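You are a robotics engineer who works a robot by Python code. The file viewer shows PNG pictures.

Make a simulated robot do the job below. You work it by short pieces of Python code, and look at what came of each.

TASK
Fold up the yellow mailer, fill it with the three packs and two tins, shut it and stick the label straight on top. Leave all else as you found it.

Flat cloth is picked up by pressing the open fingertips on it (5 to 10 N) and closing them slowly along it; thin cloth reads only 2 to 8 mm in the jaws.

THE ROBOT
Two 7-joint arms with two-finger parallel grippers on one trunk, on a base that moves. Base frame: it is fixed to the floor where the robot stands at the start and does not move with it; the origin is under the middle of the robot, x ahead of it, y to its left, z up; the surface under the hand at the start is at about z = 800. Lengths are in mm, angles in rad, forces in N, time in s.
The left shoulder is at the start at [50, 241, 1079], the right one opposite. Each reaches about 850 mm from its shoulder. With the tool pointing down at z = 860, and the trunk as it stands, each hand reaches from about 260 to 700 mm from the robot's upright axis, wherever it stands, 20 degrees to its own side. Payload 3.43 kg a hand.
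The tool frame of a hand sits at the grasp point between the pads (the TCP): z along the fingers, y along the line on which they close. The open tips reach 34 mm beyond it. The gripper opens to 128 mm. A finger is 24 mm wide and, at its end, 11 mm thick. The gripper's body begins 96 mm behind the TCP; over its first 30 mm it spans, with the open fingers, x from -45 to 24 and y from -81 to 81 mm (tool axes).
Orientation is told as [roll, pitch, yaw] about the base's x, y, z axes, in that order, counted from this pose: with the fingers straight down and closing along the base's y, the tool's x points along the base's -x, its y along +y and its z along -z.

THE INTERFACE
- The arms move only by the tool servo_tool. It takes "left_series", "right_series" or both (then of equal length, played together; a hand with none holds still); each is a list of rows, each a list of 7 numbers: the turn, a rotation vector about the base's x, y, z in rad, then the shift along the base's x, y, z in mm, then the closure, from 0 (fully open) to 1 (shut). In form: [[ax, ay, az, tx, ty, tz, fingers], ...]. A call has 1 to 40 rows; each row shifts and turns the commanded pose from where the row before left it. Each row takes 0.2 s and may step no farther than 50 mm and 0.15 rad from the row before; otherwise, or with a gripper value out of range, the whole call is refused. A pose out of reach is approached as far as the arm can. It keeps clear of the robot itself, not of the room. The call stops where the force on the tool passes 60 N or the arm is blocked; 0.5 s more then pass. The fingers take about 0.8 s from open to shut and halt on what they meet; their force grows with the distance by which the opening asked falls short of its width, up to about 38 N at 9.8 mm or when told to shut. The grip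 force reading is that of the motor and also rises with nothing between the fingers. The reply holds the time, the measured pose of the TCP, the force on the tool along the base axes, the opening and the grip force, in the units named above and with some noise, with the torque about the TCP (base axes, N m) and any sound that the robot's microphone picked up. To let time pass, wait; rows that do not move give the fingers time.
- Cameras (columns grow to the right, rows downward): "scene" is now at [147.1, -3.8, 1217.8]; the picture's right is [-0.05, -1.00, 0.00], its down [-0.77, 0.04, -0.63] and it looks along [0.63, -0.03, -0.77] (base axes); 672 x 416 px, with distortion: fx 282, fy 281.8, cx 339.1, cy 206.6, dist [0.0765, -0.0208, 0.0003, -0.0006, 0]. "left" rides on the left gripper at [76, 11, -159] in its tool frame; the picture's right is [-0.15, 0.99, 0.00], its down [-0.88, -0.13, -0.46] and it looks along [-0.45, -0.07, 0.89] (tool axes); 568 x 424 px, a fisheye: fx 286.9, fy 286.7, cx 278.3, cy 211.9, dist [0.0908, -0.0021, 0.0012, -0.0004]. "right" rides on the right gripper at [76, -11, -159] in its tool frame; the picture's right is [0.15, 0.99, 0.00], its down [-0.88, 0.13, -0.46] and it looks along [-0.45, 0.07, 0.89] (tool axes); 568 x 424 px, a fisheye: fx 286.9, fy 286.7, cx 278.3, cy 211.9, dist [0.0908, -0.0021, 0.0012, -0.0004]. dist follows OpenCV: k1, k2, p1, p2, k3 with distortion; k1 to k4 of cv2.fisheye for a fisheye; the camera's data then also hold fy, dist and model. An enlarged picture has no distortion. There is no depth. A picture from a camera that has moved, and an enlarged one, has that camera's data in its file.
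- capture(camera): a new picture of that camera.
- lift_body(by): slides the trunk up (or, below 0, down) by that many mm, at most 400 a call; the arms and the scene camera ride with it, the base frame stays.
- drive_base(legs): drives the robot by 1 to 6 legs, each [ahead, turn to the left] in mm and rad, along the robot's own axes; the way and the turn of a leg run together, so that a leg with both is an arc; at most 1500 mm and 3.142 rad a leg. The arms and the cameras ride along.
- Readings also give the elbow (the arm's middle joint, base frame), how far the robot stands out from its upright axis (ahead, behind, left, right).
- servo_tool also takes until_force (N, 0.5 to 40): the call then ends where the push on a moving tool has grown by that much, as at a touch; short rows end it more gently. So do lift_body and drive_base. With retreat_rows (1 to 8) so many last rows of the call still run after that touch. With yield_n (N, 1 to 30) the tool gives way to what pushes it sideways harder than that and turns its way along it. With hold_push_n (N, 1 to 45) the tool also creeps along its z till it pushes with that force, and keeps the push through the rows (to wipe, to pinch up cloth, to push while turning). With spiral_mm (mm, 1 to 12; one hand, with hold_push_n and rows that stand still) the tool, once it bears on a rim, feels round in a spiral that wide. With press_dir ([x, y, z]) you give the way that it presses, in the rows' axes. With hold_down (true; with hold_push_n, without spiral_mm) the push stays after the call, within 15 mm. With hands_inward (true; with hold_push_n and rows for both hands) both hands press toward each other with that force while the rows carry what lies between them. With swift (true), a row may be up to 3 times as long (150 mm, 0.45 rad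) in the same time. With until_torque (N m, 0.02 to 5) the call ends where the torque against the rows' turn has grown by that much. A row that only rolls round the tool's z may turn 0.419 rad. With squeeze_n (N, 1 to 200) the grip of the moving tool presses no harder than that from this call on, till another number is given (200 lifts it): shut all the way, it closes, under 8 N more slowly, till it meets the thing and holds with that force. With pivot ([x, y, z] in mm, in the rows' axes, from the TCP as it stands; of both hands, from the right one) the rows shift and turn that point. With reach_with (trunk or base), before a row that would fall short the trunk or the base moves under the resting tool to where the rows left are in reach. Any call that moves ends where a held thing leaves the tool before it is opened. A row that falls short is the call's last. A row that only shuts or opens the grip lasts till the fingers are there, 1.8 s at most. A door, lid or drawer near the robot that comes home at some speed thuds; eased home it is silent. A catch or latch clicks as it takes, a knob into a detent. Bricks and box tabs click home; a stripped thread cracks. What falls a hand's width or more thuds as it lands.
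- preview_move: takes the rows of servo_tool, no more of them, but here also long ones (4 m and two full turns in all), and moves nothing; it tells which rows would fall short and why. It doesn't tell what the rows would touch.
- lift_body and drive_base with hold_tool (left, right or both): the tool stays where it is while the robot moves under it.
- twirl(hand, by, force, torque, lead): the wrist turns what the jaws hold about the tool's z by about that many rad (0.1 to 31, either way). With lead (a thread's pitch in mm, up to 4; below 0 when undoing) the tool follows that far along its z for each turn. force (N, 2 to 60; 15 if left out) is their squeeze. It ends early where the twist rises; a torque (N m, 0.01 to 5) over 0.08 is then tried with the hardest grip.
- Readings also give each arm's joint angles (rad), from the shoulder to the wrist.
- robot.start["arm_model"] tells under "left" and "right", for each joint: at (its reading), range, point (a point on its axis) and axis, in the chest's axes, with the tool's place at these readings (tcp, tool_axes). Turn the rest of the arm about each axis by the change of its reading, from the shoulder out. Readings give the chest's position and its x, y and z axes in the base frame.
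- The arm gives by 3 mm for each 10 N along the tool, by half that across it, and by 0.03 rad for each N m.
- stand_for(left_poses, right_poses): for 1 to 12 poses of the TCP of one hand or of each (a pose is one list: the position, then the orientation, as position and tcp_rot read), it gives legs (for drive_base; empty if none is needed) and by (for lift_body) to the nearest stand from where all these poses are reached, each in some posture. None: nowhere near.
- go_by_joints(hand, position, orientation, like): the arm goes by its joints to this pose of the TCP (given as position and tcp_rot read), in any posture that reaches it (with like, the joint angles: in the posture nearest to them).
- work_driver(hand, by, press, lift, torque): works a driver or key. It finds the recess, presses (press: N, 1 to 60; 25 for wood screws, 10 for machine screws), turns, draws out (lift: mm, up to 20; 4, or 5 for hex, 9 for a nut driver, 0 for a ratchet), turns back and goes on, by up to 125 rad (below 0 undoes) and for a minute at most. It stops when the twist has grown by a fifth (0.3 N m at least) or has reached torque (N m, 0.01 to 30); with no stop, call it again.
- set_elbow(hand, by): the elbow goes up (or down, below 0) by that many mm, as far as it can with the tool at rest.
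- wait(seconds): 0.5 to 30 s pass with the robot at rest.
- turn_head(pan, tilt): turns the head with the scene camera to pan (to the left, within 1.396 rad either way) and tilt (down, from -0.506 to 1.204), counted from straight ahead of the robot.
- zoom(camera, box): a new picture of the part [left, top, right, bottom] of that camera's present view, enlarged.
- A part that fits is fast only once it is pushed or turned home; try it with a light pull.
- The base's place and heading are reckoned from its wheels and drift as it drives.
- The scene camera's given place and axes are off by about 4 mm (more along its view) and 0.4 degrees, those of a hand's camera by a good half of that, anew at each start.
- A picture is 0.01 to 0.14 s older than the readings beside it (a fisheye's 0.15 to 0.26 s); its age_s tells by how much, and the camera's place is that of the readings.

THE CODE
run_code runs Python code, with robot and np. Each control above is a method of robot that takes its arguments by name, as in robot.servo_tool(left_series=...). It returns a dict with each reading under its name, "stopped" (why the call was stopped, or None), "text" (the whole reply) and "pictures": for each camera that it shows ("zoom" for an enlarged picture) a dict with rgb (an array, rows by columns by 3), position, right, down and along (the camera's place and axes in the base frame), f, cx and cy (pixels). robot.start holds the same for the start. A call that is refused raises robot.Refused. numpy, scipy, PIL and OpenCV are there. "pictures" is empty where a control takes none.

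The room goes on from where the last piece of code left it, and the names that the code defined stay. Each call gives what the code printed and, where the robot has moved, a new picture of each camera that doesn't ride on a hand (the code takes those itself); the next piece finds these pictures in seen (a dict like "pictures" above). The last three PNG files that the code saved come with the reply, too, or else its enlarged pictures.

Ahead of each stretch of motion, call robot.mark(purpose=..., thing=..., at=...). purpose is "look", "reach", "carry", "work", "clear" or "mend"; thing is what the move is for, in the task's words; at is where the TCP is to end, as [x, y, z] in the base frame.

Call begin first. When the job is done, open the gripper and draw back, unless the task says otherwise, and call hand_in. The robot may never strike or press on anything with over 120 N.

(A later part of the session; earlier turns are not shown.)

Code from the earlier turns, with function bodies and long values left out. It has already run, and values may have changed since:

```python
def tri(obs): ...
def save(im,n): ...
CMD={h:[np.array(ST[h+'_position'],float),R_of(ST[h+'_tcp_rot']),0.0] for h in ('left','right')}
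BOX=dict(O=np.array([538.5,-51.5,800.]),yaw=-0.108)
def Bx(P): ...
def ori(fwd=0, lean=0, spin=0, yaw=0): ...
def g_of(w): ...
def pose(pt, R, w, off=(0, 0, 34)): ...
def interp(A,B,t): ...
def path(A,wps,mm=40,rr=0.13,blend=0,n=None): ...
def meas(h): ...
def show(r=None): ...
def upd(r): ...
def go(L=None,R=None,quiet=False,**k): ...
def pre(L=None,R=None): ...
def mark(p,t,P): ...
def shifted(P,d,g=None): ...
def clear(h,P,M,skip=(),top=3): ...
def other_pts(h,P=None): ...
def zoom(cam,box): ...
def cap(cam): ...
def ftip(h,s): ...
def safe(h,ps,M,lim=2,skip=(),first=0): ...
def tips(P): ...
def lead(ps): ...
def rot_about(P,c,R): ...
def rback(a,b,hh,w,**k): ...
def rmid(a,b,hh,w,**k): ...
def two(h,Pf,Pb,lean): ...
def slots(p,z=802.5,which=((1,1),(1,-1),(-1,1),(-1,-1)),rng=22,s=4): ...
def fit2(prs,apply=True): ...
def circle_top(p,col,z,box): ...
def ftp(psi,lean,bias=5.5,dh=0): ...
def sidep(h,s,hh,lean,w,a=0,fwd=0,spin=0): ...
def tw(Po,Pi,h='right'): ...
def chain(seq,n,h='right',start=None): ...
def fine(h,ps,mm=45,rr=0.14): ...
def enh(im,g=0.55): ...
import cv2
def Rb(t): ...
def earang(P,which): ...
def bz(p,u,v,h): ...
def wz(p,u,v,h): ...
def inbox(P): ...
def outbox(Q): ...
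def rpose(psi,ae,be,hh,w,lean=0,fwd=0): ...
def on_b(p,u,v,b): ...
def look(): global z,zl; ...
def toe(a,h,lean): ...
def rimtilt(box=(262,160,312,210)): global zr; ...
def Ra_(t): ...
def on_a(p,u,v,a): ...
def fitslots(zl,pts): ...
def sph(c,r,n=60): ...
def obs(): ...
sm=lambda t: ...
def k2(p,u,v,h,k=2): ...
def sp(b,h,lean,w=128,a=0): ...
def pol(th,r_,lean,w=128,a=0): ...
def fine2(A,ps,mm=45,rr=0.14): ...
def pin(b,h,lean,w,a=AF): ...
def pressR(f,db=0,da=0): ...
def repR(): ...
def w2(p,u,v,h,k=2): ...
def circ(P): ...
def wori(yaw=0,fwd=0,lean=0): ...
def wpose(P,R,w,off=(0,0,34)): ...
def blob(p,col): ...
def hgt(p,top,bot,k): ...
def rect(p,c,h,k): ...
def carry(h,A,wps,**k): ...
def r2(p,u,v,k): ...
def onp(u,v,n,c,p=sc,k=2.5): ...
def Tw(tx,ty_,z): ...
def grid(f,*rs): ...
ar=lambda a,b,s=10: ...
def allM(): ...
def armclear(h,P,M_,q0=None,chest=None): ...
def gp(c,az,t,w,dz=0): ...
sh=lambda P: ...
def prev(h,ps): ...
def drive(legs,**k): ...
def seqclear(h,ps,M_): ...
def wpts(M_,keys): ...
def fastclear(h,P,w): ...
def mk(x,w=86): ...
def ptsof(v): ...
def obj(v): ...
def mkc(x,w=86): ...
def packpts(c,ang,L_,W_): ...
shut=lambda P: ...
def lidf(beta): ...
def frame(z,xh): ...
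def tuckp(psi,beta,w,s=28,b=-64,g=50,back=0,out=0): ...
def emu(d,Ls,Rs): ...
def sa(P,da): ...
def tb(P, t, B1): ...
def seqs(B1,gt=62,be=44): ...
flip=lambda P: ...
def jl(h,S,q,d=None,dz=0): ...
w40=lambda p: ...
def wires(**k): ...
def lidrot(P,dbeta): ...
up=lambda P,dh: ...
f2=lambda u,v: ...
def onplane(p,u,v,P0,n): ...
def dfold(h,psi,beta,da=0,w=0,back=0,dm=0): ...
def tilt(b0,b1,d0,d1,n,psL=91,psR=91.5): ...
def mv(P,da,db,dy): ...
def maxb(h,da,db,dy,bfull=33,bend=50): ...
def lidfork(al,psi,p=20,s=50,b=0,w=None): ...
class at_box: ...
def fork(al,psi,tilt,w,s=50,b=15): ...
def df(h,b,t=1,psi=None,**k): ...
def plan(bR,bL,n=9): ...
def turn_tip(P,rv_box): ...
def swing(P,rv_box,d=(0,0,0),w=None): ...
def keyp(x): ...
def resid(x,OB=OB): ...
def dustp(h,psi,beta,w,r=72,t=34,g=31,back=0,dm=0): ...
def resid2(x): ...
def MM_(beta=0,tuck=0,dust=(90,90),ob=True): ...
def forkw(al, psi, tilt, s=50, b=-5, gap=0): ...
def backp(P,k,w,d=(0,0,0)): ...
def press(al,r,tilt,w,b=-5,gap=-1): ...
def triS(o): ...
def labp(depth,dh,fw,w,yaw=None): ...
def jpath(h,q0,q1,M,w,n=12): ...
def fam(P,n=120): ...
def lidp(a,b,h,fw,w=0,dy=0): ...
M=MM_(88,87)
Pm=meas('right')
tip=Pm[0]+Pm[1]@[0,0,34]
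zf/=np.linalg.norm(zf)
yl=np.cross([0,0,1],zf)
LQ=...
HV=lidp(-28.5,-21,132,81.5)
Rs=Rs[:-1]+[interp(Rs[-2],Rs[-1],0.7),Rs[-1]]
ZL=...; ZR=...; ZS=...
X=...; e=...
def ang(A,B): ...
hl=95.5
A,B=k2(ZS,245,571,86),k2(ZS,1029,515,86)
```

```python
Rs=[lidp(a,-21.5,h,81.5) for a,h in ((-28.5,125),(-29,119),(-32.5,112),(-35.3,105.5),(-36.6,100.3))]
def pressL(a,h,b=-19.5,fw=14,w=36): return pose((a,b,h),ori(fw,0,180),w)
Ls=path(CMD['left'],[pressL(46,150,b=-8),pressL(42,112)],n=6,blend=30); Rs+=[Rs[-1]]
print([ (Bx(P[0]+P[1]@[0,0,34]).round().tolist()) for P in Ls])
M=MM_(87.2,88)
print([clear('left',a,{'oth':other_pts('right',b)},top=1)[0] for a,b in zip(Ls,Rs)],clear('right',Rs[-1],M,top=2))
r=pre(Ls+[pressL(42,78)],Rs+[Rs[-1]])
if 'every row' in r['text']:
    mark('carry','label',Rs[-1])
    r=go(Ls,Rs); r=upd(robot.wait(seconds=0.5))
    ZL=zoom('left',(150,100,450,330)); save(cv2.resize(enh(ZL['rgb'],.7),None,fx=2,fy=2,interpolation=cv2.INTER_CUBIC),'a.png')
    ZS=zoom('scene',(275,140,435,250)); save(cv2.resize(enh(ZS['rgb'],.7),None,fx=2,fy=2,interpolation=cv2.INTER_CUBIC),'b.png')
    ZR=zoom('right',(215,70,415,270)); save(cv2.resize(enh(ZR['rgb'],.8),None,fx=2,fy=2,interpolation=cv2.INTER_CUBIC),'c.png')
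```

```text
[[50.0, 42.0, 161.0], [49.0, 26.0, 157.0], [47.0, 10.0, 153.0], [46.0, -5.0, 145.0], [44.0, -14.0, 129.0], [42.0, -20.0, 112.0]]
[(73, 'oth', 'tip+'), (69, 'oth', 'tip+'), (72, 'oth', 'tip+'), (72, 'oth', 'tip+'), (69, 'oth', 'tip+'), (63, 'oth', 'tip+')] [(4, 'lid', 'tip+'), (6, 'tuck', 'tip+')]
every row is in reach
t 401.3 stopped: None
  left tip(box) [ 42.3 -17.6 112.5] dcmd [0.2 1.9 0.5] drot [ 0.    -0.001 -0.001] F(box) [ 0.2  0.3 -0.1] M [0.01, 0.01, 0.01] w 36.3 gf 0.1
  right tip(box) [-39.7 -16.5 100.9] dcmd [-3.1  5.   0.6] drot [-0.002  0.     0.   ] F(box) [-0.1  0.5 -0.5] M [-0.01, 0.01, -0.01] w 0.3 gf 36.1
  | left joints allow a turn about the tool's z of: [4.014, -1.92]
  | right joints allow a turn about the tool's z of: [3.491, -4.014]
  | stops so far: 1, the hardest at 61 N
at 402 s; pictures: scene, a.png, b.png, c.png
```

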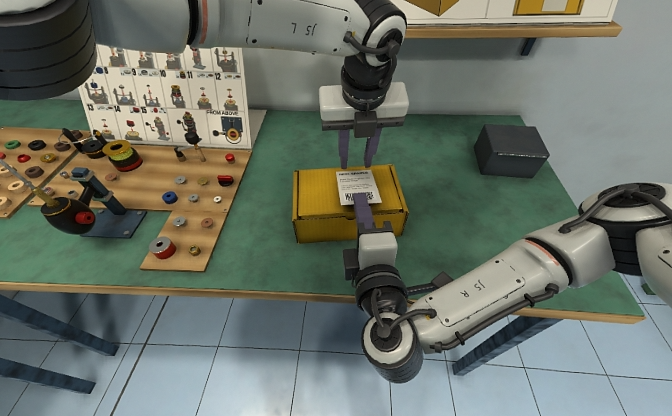

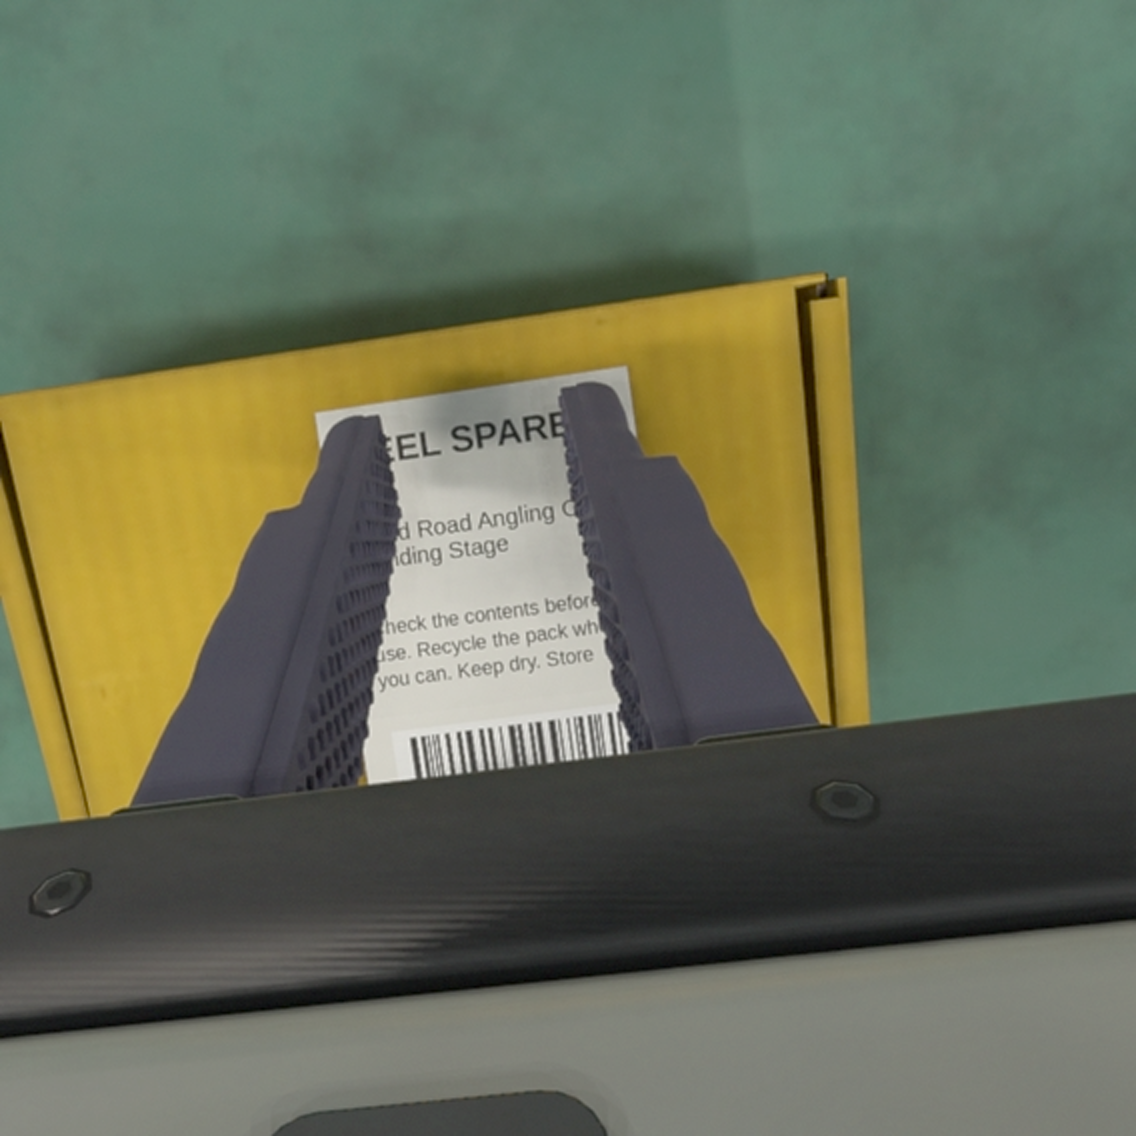

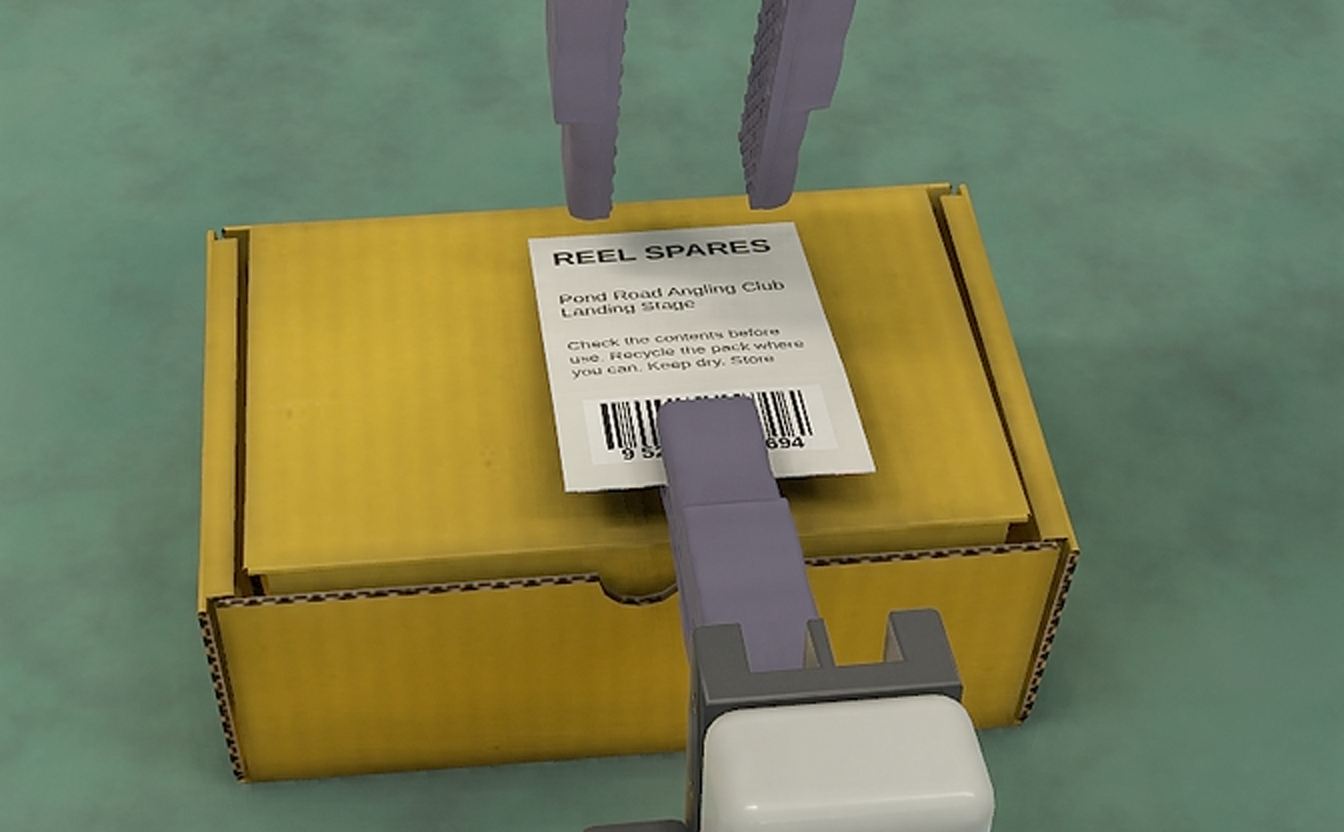

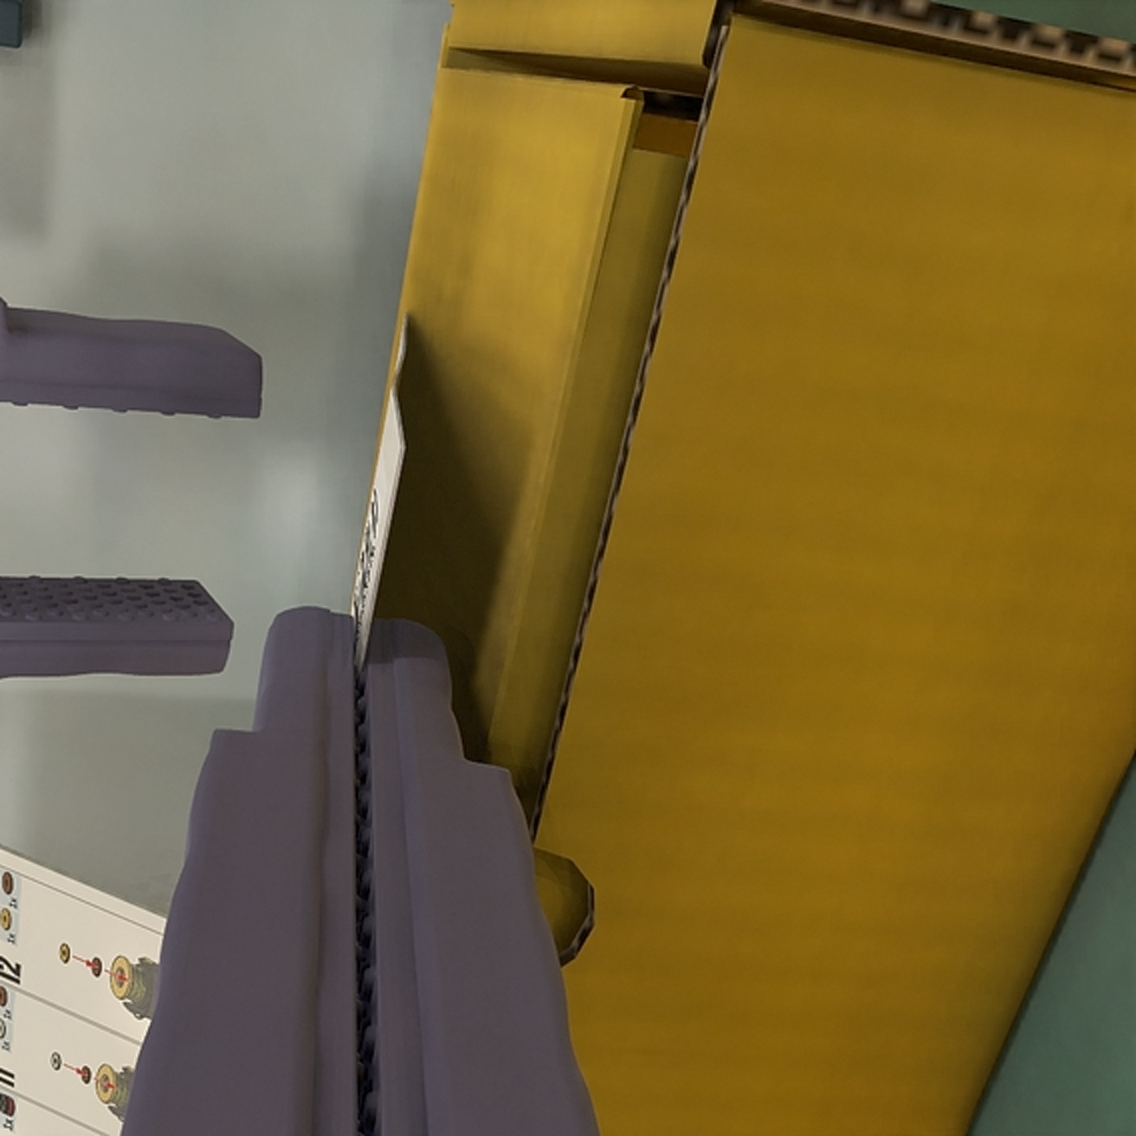

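```python
A,B=k2(ZL,315,412,81.5),k2(ZL,627,366,81.5); print('L label far',A,B,ang(A,B)); A,B=k2(ZL,3,394,81),k2(ZL,825,273,81); print('L box back',A,B,ang(A,B)); print('hinge R',k2(ZL,797,289,81))
A,B=k2(ZS,529,239,81.5),k2(ZS,793,222,81.5); print('S label far',A,B,ang(A,B)); A,B=k2(ZS,566,492,103.5),k2(ZS,875,471,103.5); print('S label near',A,B,ang(A,B)); A,B=k2(ZS,223,229,81),k2(ZS,949,184,81); print('S box back',A,B,ang(A,B)); A,B=k2(ZS,245,571,86),k2(ZS,1029,515,86); print('S ridge',A,B,ang(A,B))
```

```text
L label far [55.1 18.5 81.5] [ 55.2 -57.6  81.5] 0.0013
L box back [70.4 94.3 81. ] [  69.7 -105.3   81. ] -0.0035
hinge R [ 67.1 -98.6  81. ]
S label far [50.7 21.9 81.5] [ 51.8 -53.   81.5] 0.0147
S label near [-60.3  20.7 103.5] [-59.5 -54.4 103.5] 0.0107
S box back [ 62.  107.7  81. ] [  64.5 -100.2   81. ] 0.012
S ridge [-64.6  99.2  86. ] [-62.2 -94.7  86. ] 0.0124
at 402 s; pictures: none, as the robot has not moved
```

```python
Rs=[shifted(CMD['right'],(2,-0.5,0)),shifted(CMD['right'],(3.5,-1,0))]; Ls=[pressL(42,102,b=-20.5),pressL(42,93,b=-21)]
mark('carry','label',Rs[-1])
r=go(Ls,Rs); r=upd(robot.wait(seconds=0.5)); show(r)
ZS=zoom('scene',(275,140,435,250)); save(cv2.resize(enh(ZS['rgb'],.7),None,fx=2,fy=2,interpolation=cv2.INTER_CUBIC),'b.png')
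ZL=zoom('left',(150,100,450,330)); save(cv2.resize(enh(ZL['rgb'],.7),None,fx=2,fy=2,interpolation=cv2.INTER_CUBIC),'a.png')
```

```text
t 402.6 stopped: None
  left tip(box) [ 40.9 -20.6  93.2] dcmd [-1.1  0.4  0.2] drot [ 0.    -0.001 -0.001] F(box) [ 0.5 -0.2 -0.6] M [0.0, 0.02, -0.02] w 36.3 gf 0.1
  right tip(box) [-33.9 -16.2 100.9] dcmd [-0.8  6.3  0.6] drot [-0.002  0.     0.   ] F(box) [ 0.   0.4 -0.4] M [0.0, -0.02, -0.05] w 0.3 gf 36.0
  | left joints allow a turn about the tool's z of: [4.014, -1.92]
  | right joints allow a turn about the tool's z of: [3.491, -4.014]
  | stops so far: 1, the hardest at 61 N
t 403.1 stopped: None
  left tip(box) [ 41.  -20.4  93.3] dcmd [-1.   0.6  0.3] drot [ 0.    -0.001 -0.001] F(box) [0.5 0.7 0.3] M [0.01, -0.01, 0.0] w 36.3 gf 0.1
  right tip(box) [-34.9 -15.8 100.8] dcmd [-1.8  6.7  0.5] drot [-0.002  0.     0.   ] F(box) [0.5 0.5 0.3] M [0.01, -0.02, 0.03] w 0.3 gf 35.9
  | stops so far: 1, the hardest at 61 N
at 403 s; pictures: scene, b.png, a.png
```

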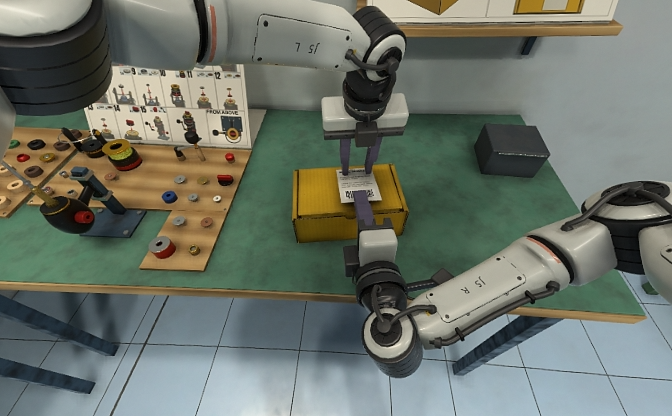

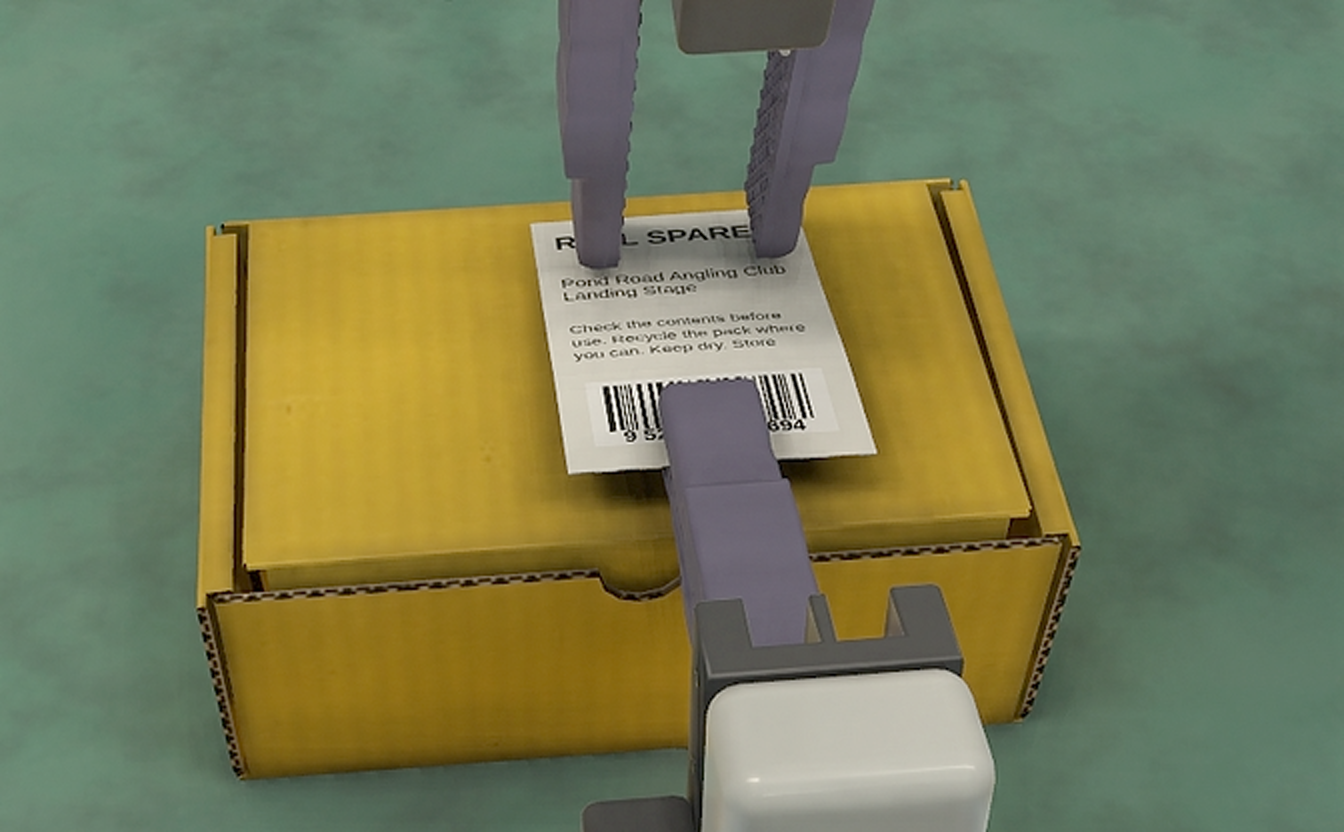

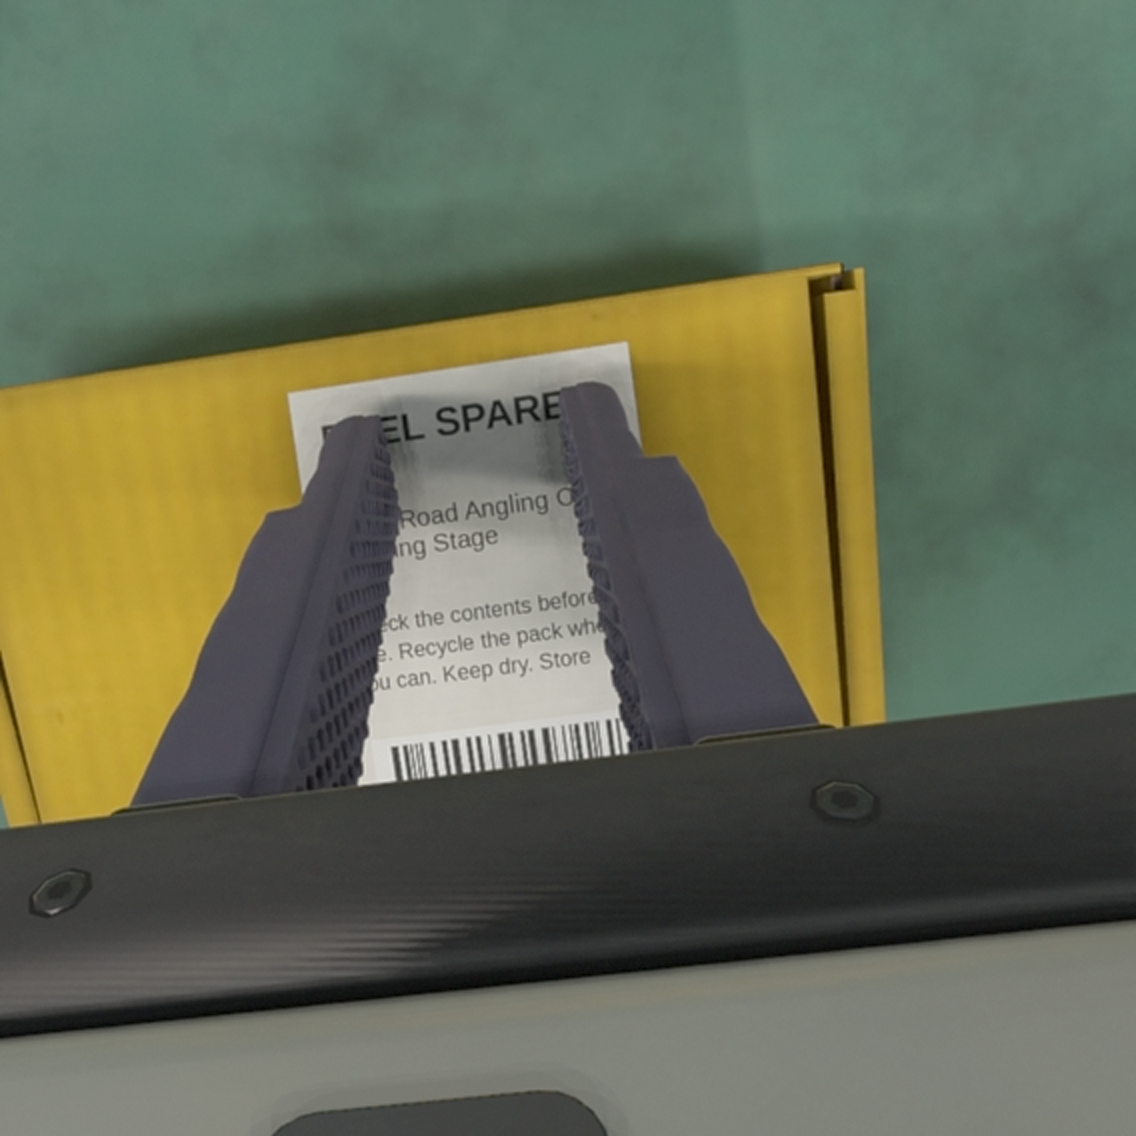

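```python
Ls=[pressL(47,90,b=-20),pressL(48,87,b=-20),pressL(48,85,b=-20),pressL(48,83.3,b=-20)]
mark('work','label',Ls[-1])
r=go(Ls); r=upd(robot.wait(seconds=0.5)); show(r)
ZS=zoom('scene',(275,140,435,250)); save(cv2.resize(enh(ZS['rgb'],.7),None,fx=2,fy=2,interpolation=cv2.INTER_CUBIC),'b.png')
ZR=zoom('right',(235,100,335,200)); save(cv2.resize(enh(ZR['rgb'],.8),None,fx=2,fy=2,interpolation=cv2.INTER_CUBIC),'c.png')
```

```text
t 404.1 stopped: None
  left tip(box) [ 48.2 -19.3  86.7] dcmd [0.2 0.8 3.4] drot [ 0.    -0.001 -0.001] F(box) [-1.2  0.3  4. ] M [0.01, 0.07, -0.01] w 36.3 gf 0.0
  right tip(box) [-34.9 -15.7 100.8] dcmd [-1.8  6.8  0.5] drot [-0.002  0.     0.   ] F(box) [ 0.5 -0.   0. ] M [0.01, 0.01, -0.02] w 0.3 gf 36.2
  | left joints allow a turn about the tool's z of: [4.014, -1.92]
  | stops so far: 1, the hardest at 61 N
t 404.6 stopped: None
  left tip(box) [ 48.2 -19.3  86.7] dcmd [0.2 0.8 3.4] drot [ 0.    -0.001 -0.001] F(box) [-0.6  0.1  4.5] M [-0.01, 0.04, 0.01] w 36.3 gf 0.0
  right tip(box) [-34.9 -15.7 100.8] dcmd [-1.8  6.8  0.5] drot [-0.002  0.     0.   ] F(box) [ 1.   0.7 -0.2] M [0.04, 0.04, -0.07] w 0.3 gf 35.7
  | stops so far: 1, the hardest at 61 N
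at 405 s; pictures: scene, b.png, c.png
```

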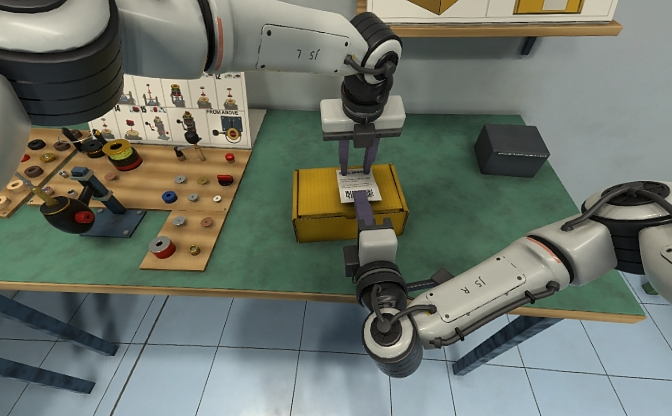

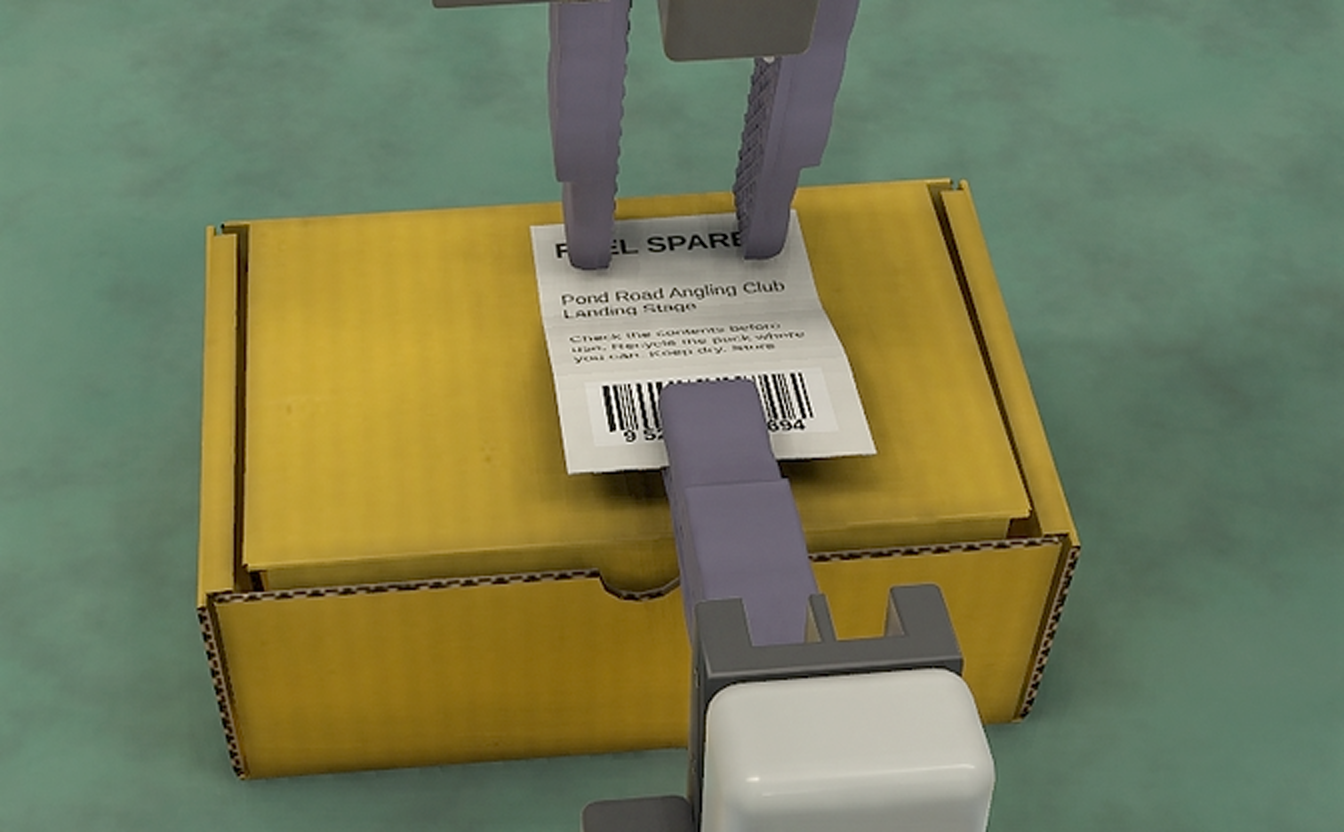

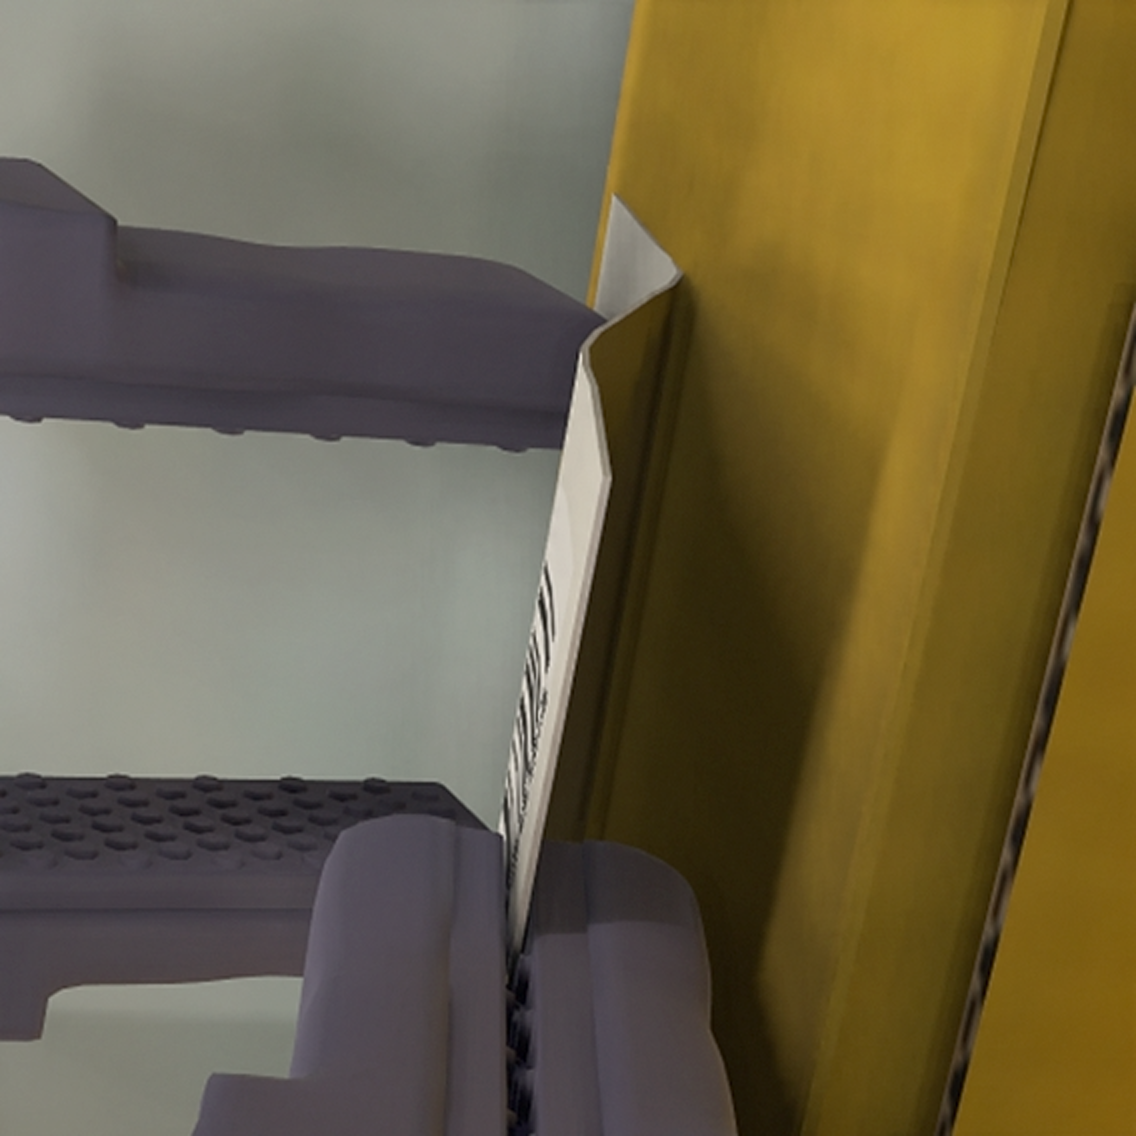

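```python
C=CMD['right']
mark('work','label',pressL(48,81,b=-20))
r=go([pressL(48,81,b=-20)],None)
Rs=[shifted(C,(0,0,0),g_of(6.5))]
mark('clear','label',shifted(C,(-45,0,7)))
r=go(None,Rs,quiet=True); print(r['right_width'])
if r['right_width']>3:
    Rs=[shifted(C,(-10,0,1.5),g_of(6.5)),shifted(C,(-25,0,3.5),g_of(6.5)),shifted(C,(-45,0,7),g_of(6.5))]
    r=go(None,Rs); r=upd(robot.wait(seconds=0.5)); show(r)
    ZS=zoom('scene',(275,140,435,250)); save(cv2.resize(enh(ZS['rgb'],.7),None,fx=2,fy=2,interpolation=cv2.INTER_CUBIC),'b.png')
    ZR=zoom('right',(235,80,375,220)); save(cv2.resize(enh(ZR['rgb'],.8),None,fx=2,fy=2,interpolation=cv2.INTER_CUBIC),'c.png')
```

```text
t 405.0 stopped: None
  left tip(box) [ 48.3 -19.3  86.6] dcmd [0.2 0.8 5.6] drot [ 0.    -0.003 -0.001] F(box) [-1.5  1.1  7.7] M [0.01, 0.07, -0.03] w 36.3 gf 0.0
  right tip(box) [-34.9 -15.7 100.9] dcmd [-1.8  6.8  0.6] drot [-0.002  0.     0.   ] F(box) [ 1.3 -0.5  0.1] M [0.03, 0.06, 0.01] w 0.3 gf 36.2
  | left joints allow a turn about the tool's z of: [4.014, -1.92]
  | stops so far: 1, the hardest at 61 N
6.5
t 406.9 stopped: None
  left tip(box) [ 48.  -19.4  86.6] dcmd [-0.1  0.6  5.6] drot [ 0.    -0.003 -0.001] F(box) [-2.4  0.2  8.3] M [0.03, 0.04, -0.04] w 36.4 gf 0.1
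  right tip(box) [-78.7 -16.6 106.8] dcmd [-0.6  5.9 -0.5] drot [-0.002  0.     0.   ] F(box) [0.  0.3 0.1] M [0.03, -0.04, 0.01] w 6.5 gf 0.0
  | right joints allow a turn about the tool's z of: [3.316, -3.316]
  | stops so far: 1, the hardest at 61 N
t 407.4 stopped: None
  left tip(box) [ 48.  -19.4  86.6] dcmd [-0.1  0.6  5.6] drot [ 0.    -0.003 -0.001] F(box) [-1.2  0.   7. ] M [0.01, 0.07, 0.03] w 36.4 gf 0.1
  right tip(box) [-78.9 -16.9 107.1] dcmd [-0.8  5.6 -0.2] drot [-0.002  0.     0.   ] F(box) [ 0.7  0.2 -0.5] M [0.02, 0.01, 0.03] w 6.5 gf 0.1
  | stops so far: 1, the hardest at 61 N
at 407 s; pictures: scene, b.png, c.png
```

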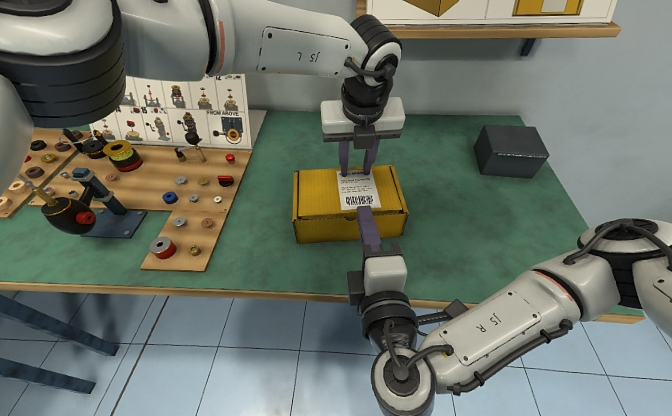

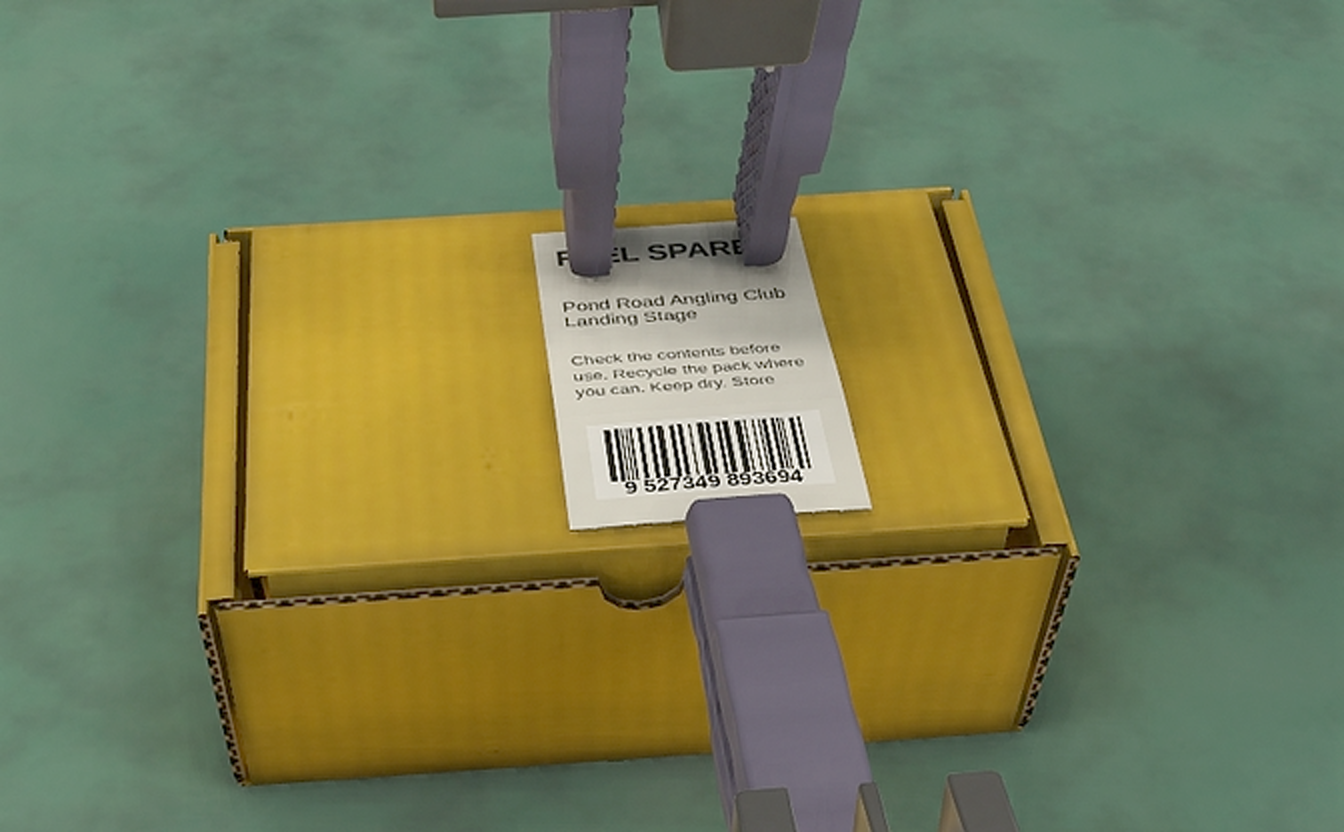

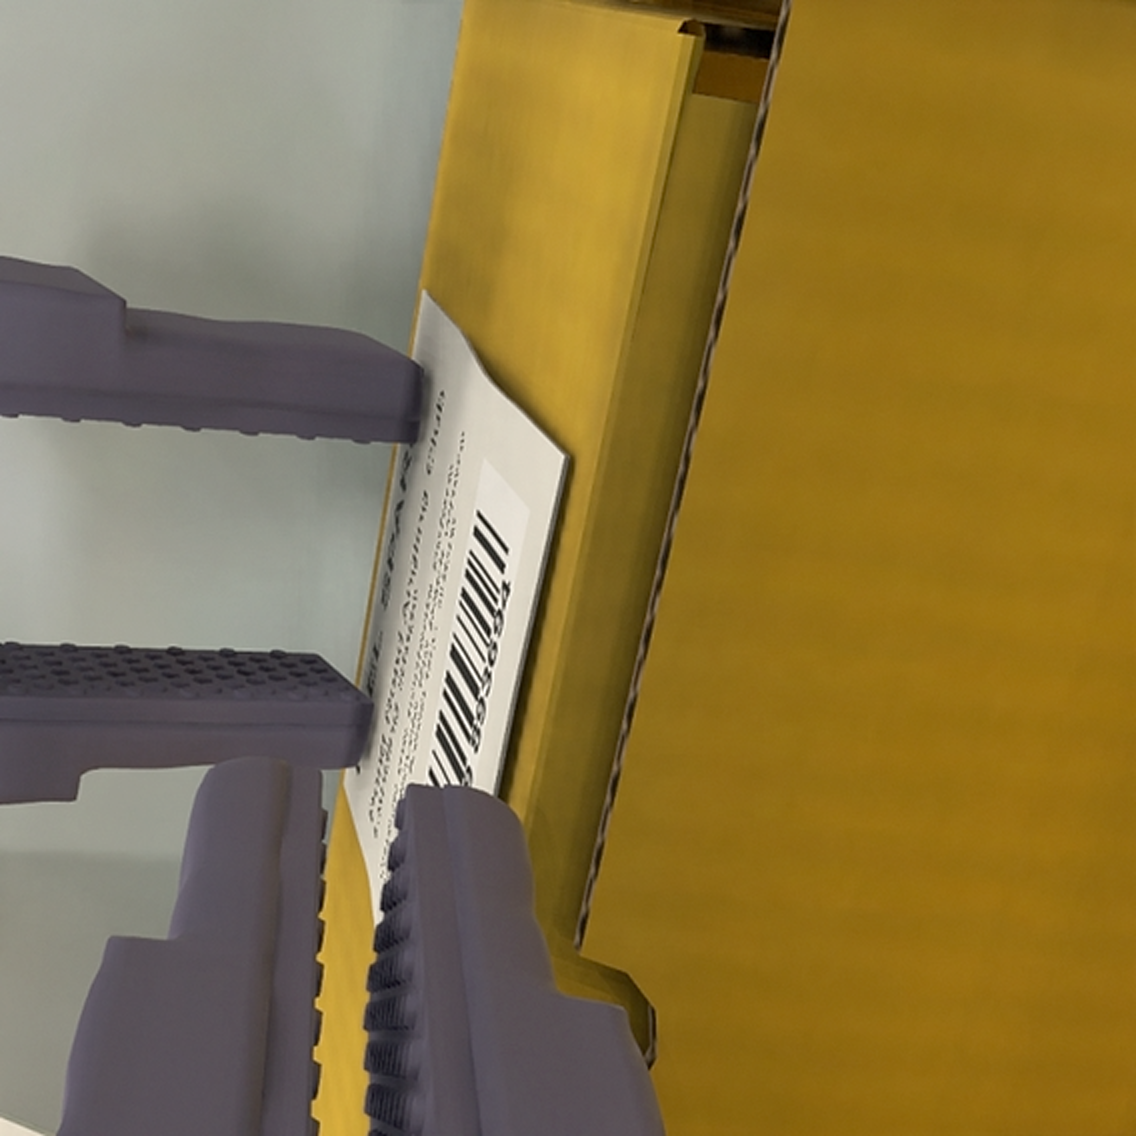

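```python
C=CMD['right']
RE=lidp(-70,-230,175,72,w=128,dy=0.05)
Rs=path(C,[shifted(C,(-6,-40,32),g_of(14)),RE],mm=42,rr=0.12,blend=30)
Ls=[pressL(47,90,b=-20),pressL(38,97,b=-20),pressL(24,97,b=-20),pressL(15,94,b=-20),pressL(14,91,b=-20)]
n=max(len(Ls),len(Rs)); Ls+=[Ls[-1]]*(n-len(Ls)); Rs+=[Rs[-1]]*(n-len(Rs))
M=MM_(87.2,88)
c2=[clear('right',P,M,top=1)[0] for P in Rs]; c3=[clear('left',a,{'oth':other_pts('right',b)},top=1)[0][0] for a,b in zip(Ls,Rs)]; print(c2,c3)
r=pre(Ls,Rs)
if 'every row' in r['text'] and min(c[0] for c in c2)>12 and min(c3)>25:
    mark('work','label',pressL(14,86,b=-20))
    r=go(Ls,Rs,quiet=True)
    r=go([pressL(14,h,b=-20) for h in (88,85.5,83,81,80.5)],None,until_force=12); r=upd(robot.wait(seconds=0.5)); show(r)
    ZS=zoom('scene',(275,140,435,250)); save(cv2.resize(enh(ZS['rgb'],.7),None,fx=2,fy=2,interpolation=cv2.INTER_CUBIC),'b.png')
    save(cv2.resize(cap('right')['rgb'],None,fx=2,fy=2,interpolation=cv2.INTER_CUBIC),'c.png')
```

```text
[(35, 'lid', 'tip+'), (40, 'lid', 'tip+'), (38, 'o-1', 'tip+'), (53, 'o-1', 'tip+'), (83, 'o-1', 'tip+'), (118, 'o-1', 'tip+')] [79, 70, 49, 51, 78, 113]
right hand would fall short: row 3, 4, 5, 6 (row 3: joint 4 at its end (1 is at the shoulder); short by 13.0 mm and 0.017 rad; the last pose is in reach with the trunk moved by 50.0 mm; with reach_with the robot looks for a place from which the rows are in reach)
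at 407 s; pictures: scene
```

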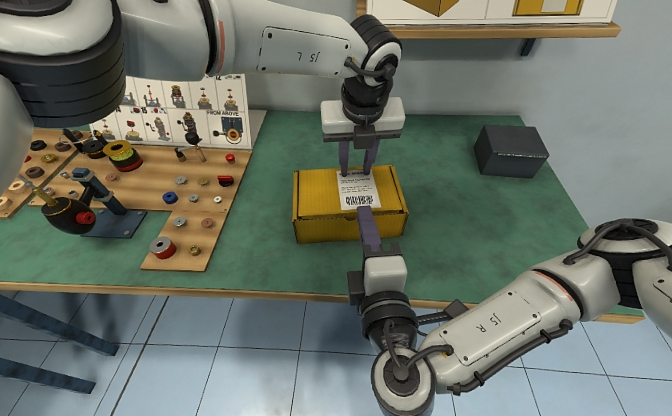

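```python
C=CMD['right']
RE=lidp(-55,-235,128,81.5,w=128,dy=0.22)
Rs=path(C,[shifted(C,(-3,-60,12),g_of(10)),lidp(-74,-140,122,81.5,w=24,dy=0.1),RE],mm=42,rr=0.12,blend=30)
Ls=[pressL(47,90,b=-20),pressL(38,97,b=-20),pressL(24,97,b=-20),pressL(15,94,b=-20),pressL(14,91,b=-20)]
n=max(len(Ls),len(Rs)); Ls+=[Ls[-1]]*(n-len(Ls)); Rs+=[Rs[-1]]*(n-len(Rs))
c2=[clear('right',P,M,top=1)[0] for P in Rs]; c3=[clear('left',a,{'oth':other_pts('right',b)},top=1)[0][0] for a,b in zip(Ls,Rs)]; print(c2,c3)
r=pre(Ls,Rs)
if 'every row' in r['text'] and min(c[0] for c in c2)>12 and min(c3)>25:
    mark('work','label',pressL(14,86,b=-20))
    r=go(Ls,Rs,quiet=True)
    r=go([pressL(14,h,b=-20) for h in (88,85.5,83,81,80.5)],None,until_force=12); r=upd(robot.wait(seconds=0.5)); show(r)
    ZS=zoom('scene',(275,140,435,250)); save(cv2.resize(enh(ZS['rgb'],.7),None,fx=2,fy=2,interpolation=cv2.INTER_CUBIC),'b.png')
    save(cv2.resize(cap('right')['rgb'],None,fx=2,fy=2,interpolation=cv2.INTER_CUBIC),'c.png')
```

```text
[(24, 'f', 'tip+'), (24, 'o-1', 'tip+'), (30, 'o-1', 'tip+'), (60, 'i-1', 'tip+'), (89, 'i-1', 'tip+'), (119, 'o-1', 'tip+')] [92, 94, 83, 81, 96, 120]
every row is in reach
t 410.7 stopped: stopped in row 5 (left hand): the force on the tool changed by as much as was asked; the commanded pose now lies on the row's line, as far along as the tool got
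  left tip(box) [ 14.6 -19.7  87.5] dcmd [0. 0. 0.] drot [0. 0. 0.] F(box) [ 1.9 -0.3  1.6] M [0.02, 0.13, -0.01] w 36.5 gf 0.0
  right tip(box) [ -54.1 -227.3  130.8] dcmd [0.9 7.8 2.7] drot [-0.001 -0.003 -0.003] F(box) [-0.6  0.5 -1. ] M [0.01, 0.02, 0.01] w 128.2 gf 0.1
  | left joints allow a turn about the tool's z of: [4.189, -1.745]
  | stops so far: 1, the hardest at 61 N
  | stopped in row 5 (left hand): the force on the tool changed by as much as was asked; the commanded pose now lies on the row's line, as far along as the tool got
t 411.2 stopped: None
  left tip(box) [ 13.4 -19.5  87.9] dcmd [-1.1  0.1  0.4] drot [0.002 0.002 0.002] F(box) [1.6 1.  2.7] M [0.01, -0.01, -0.04] w 36.5 gf 0.0
  right tip(box) [ -54.1 -227.3  130.9] dcmd [0.9 7.8 2.8] drot [-0.001 -0.003 -0.003] F(box) [ 0.2 -0.1 -0.2] M [0.01, -0.02, 0.0] w 128.2 gf 0.1
  | stops so far: 1, the hardest at 61 N
at 411 s; pictures: scene, b.png, c.png
```

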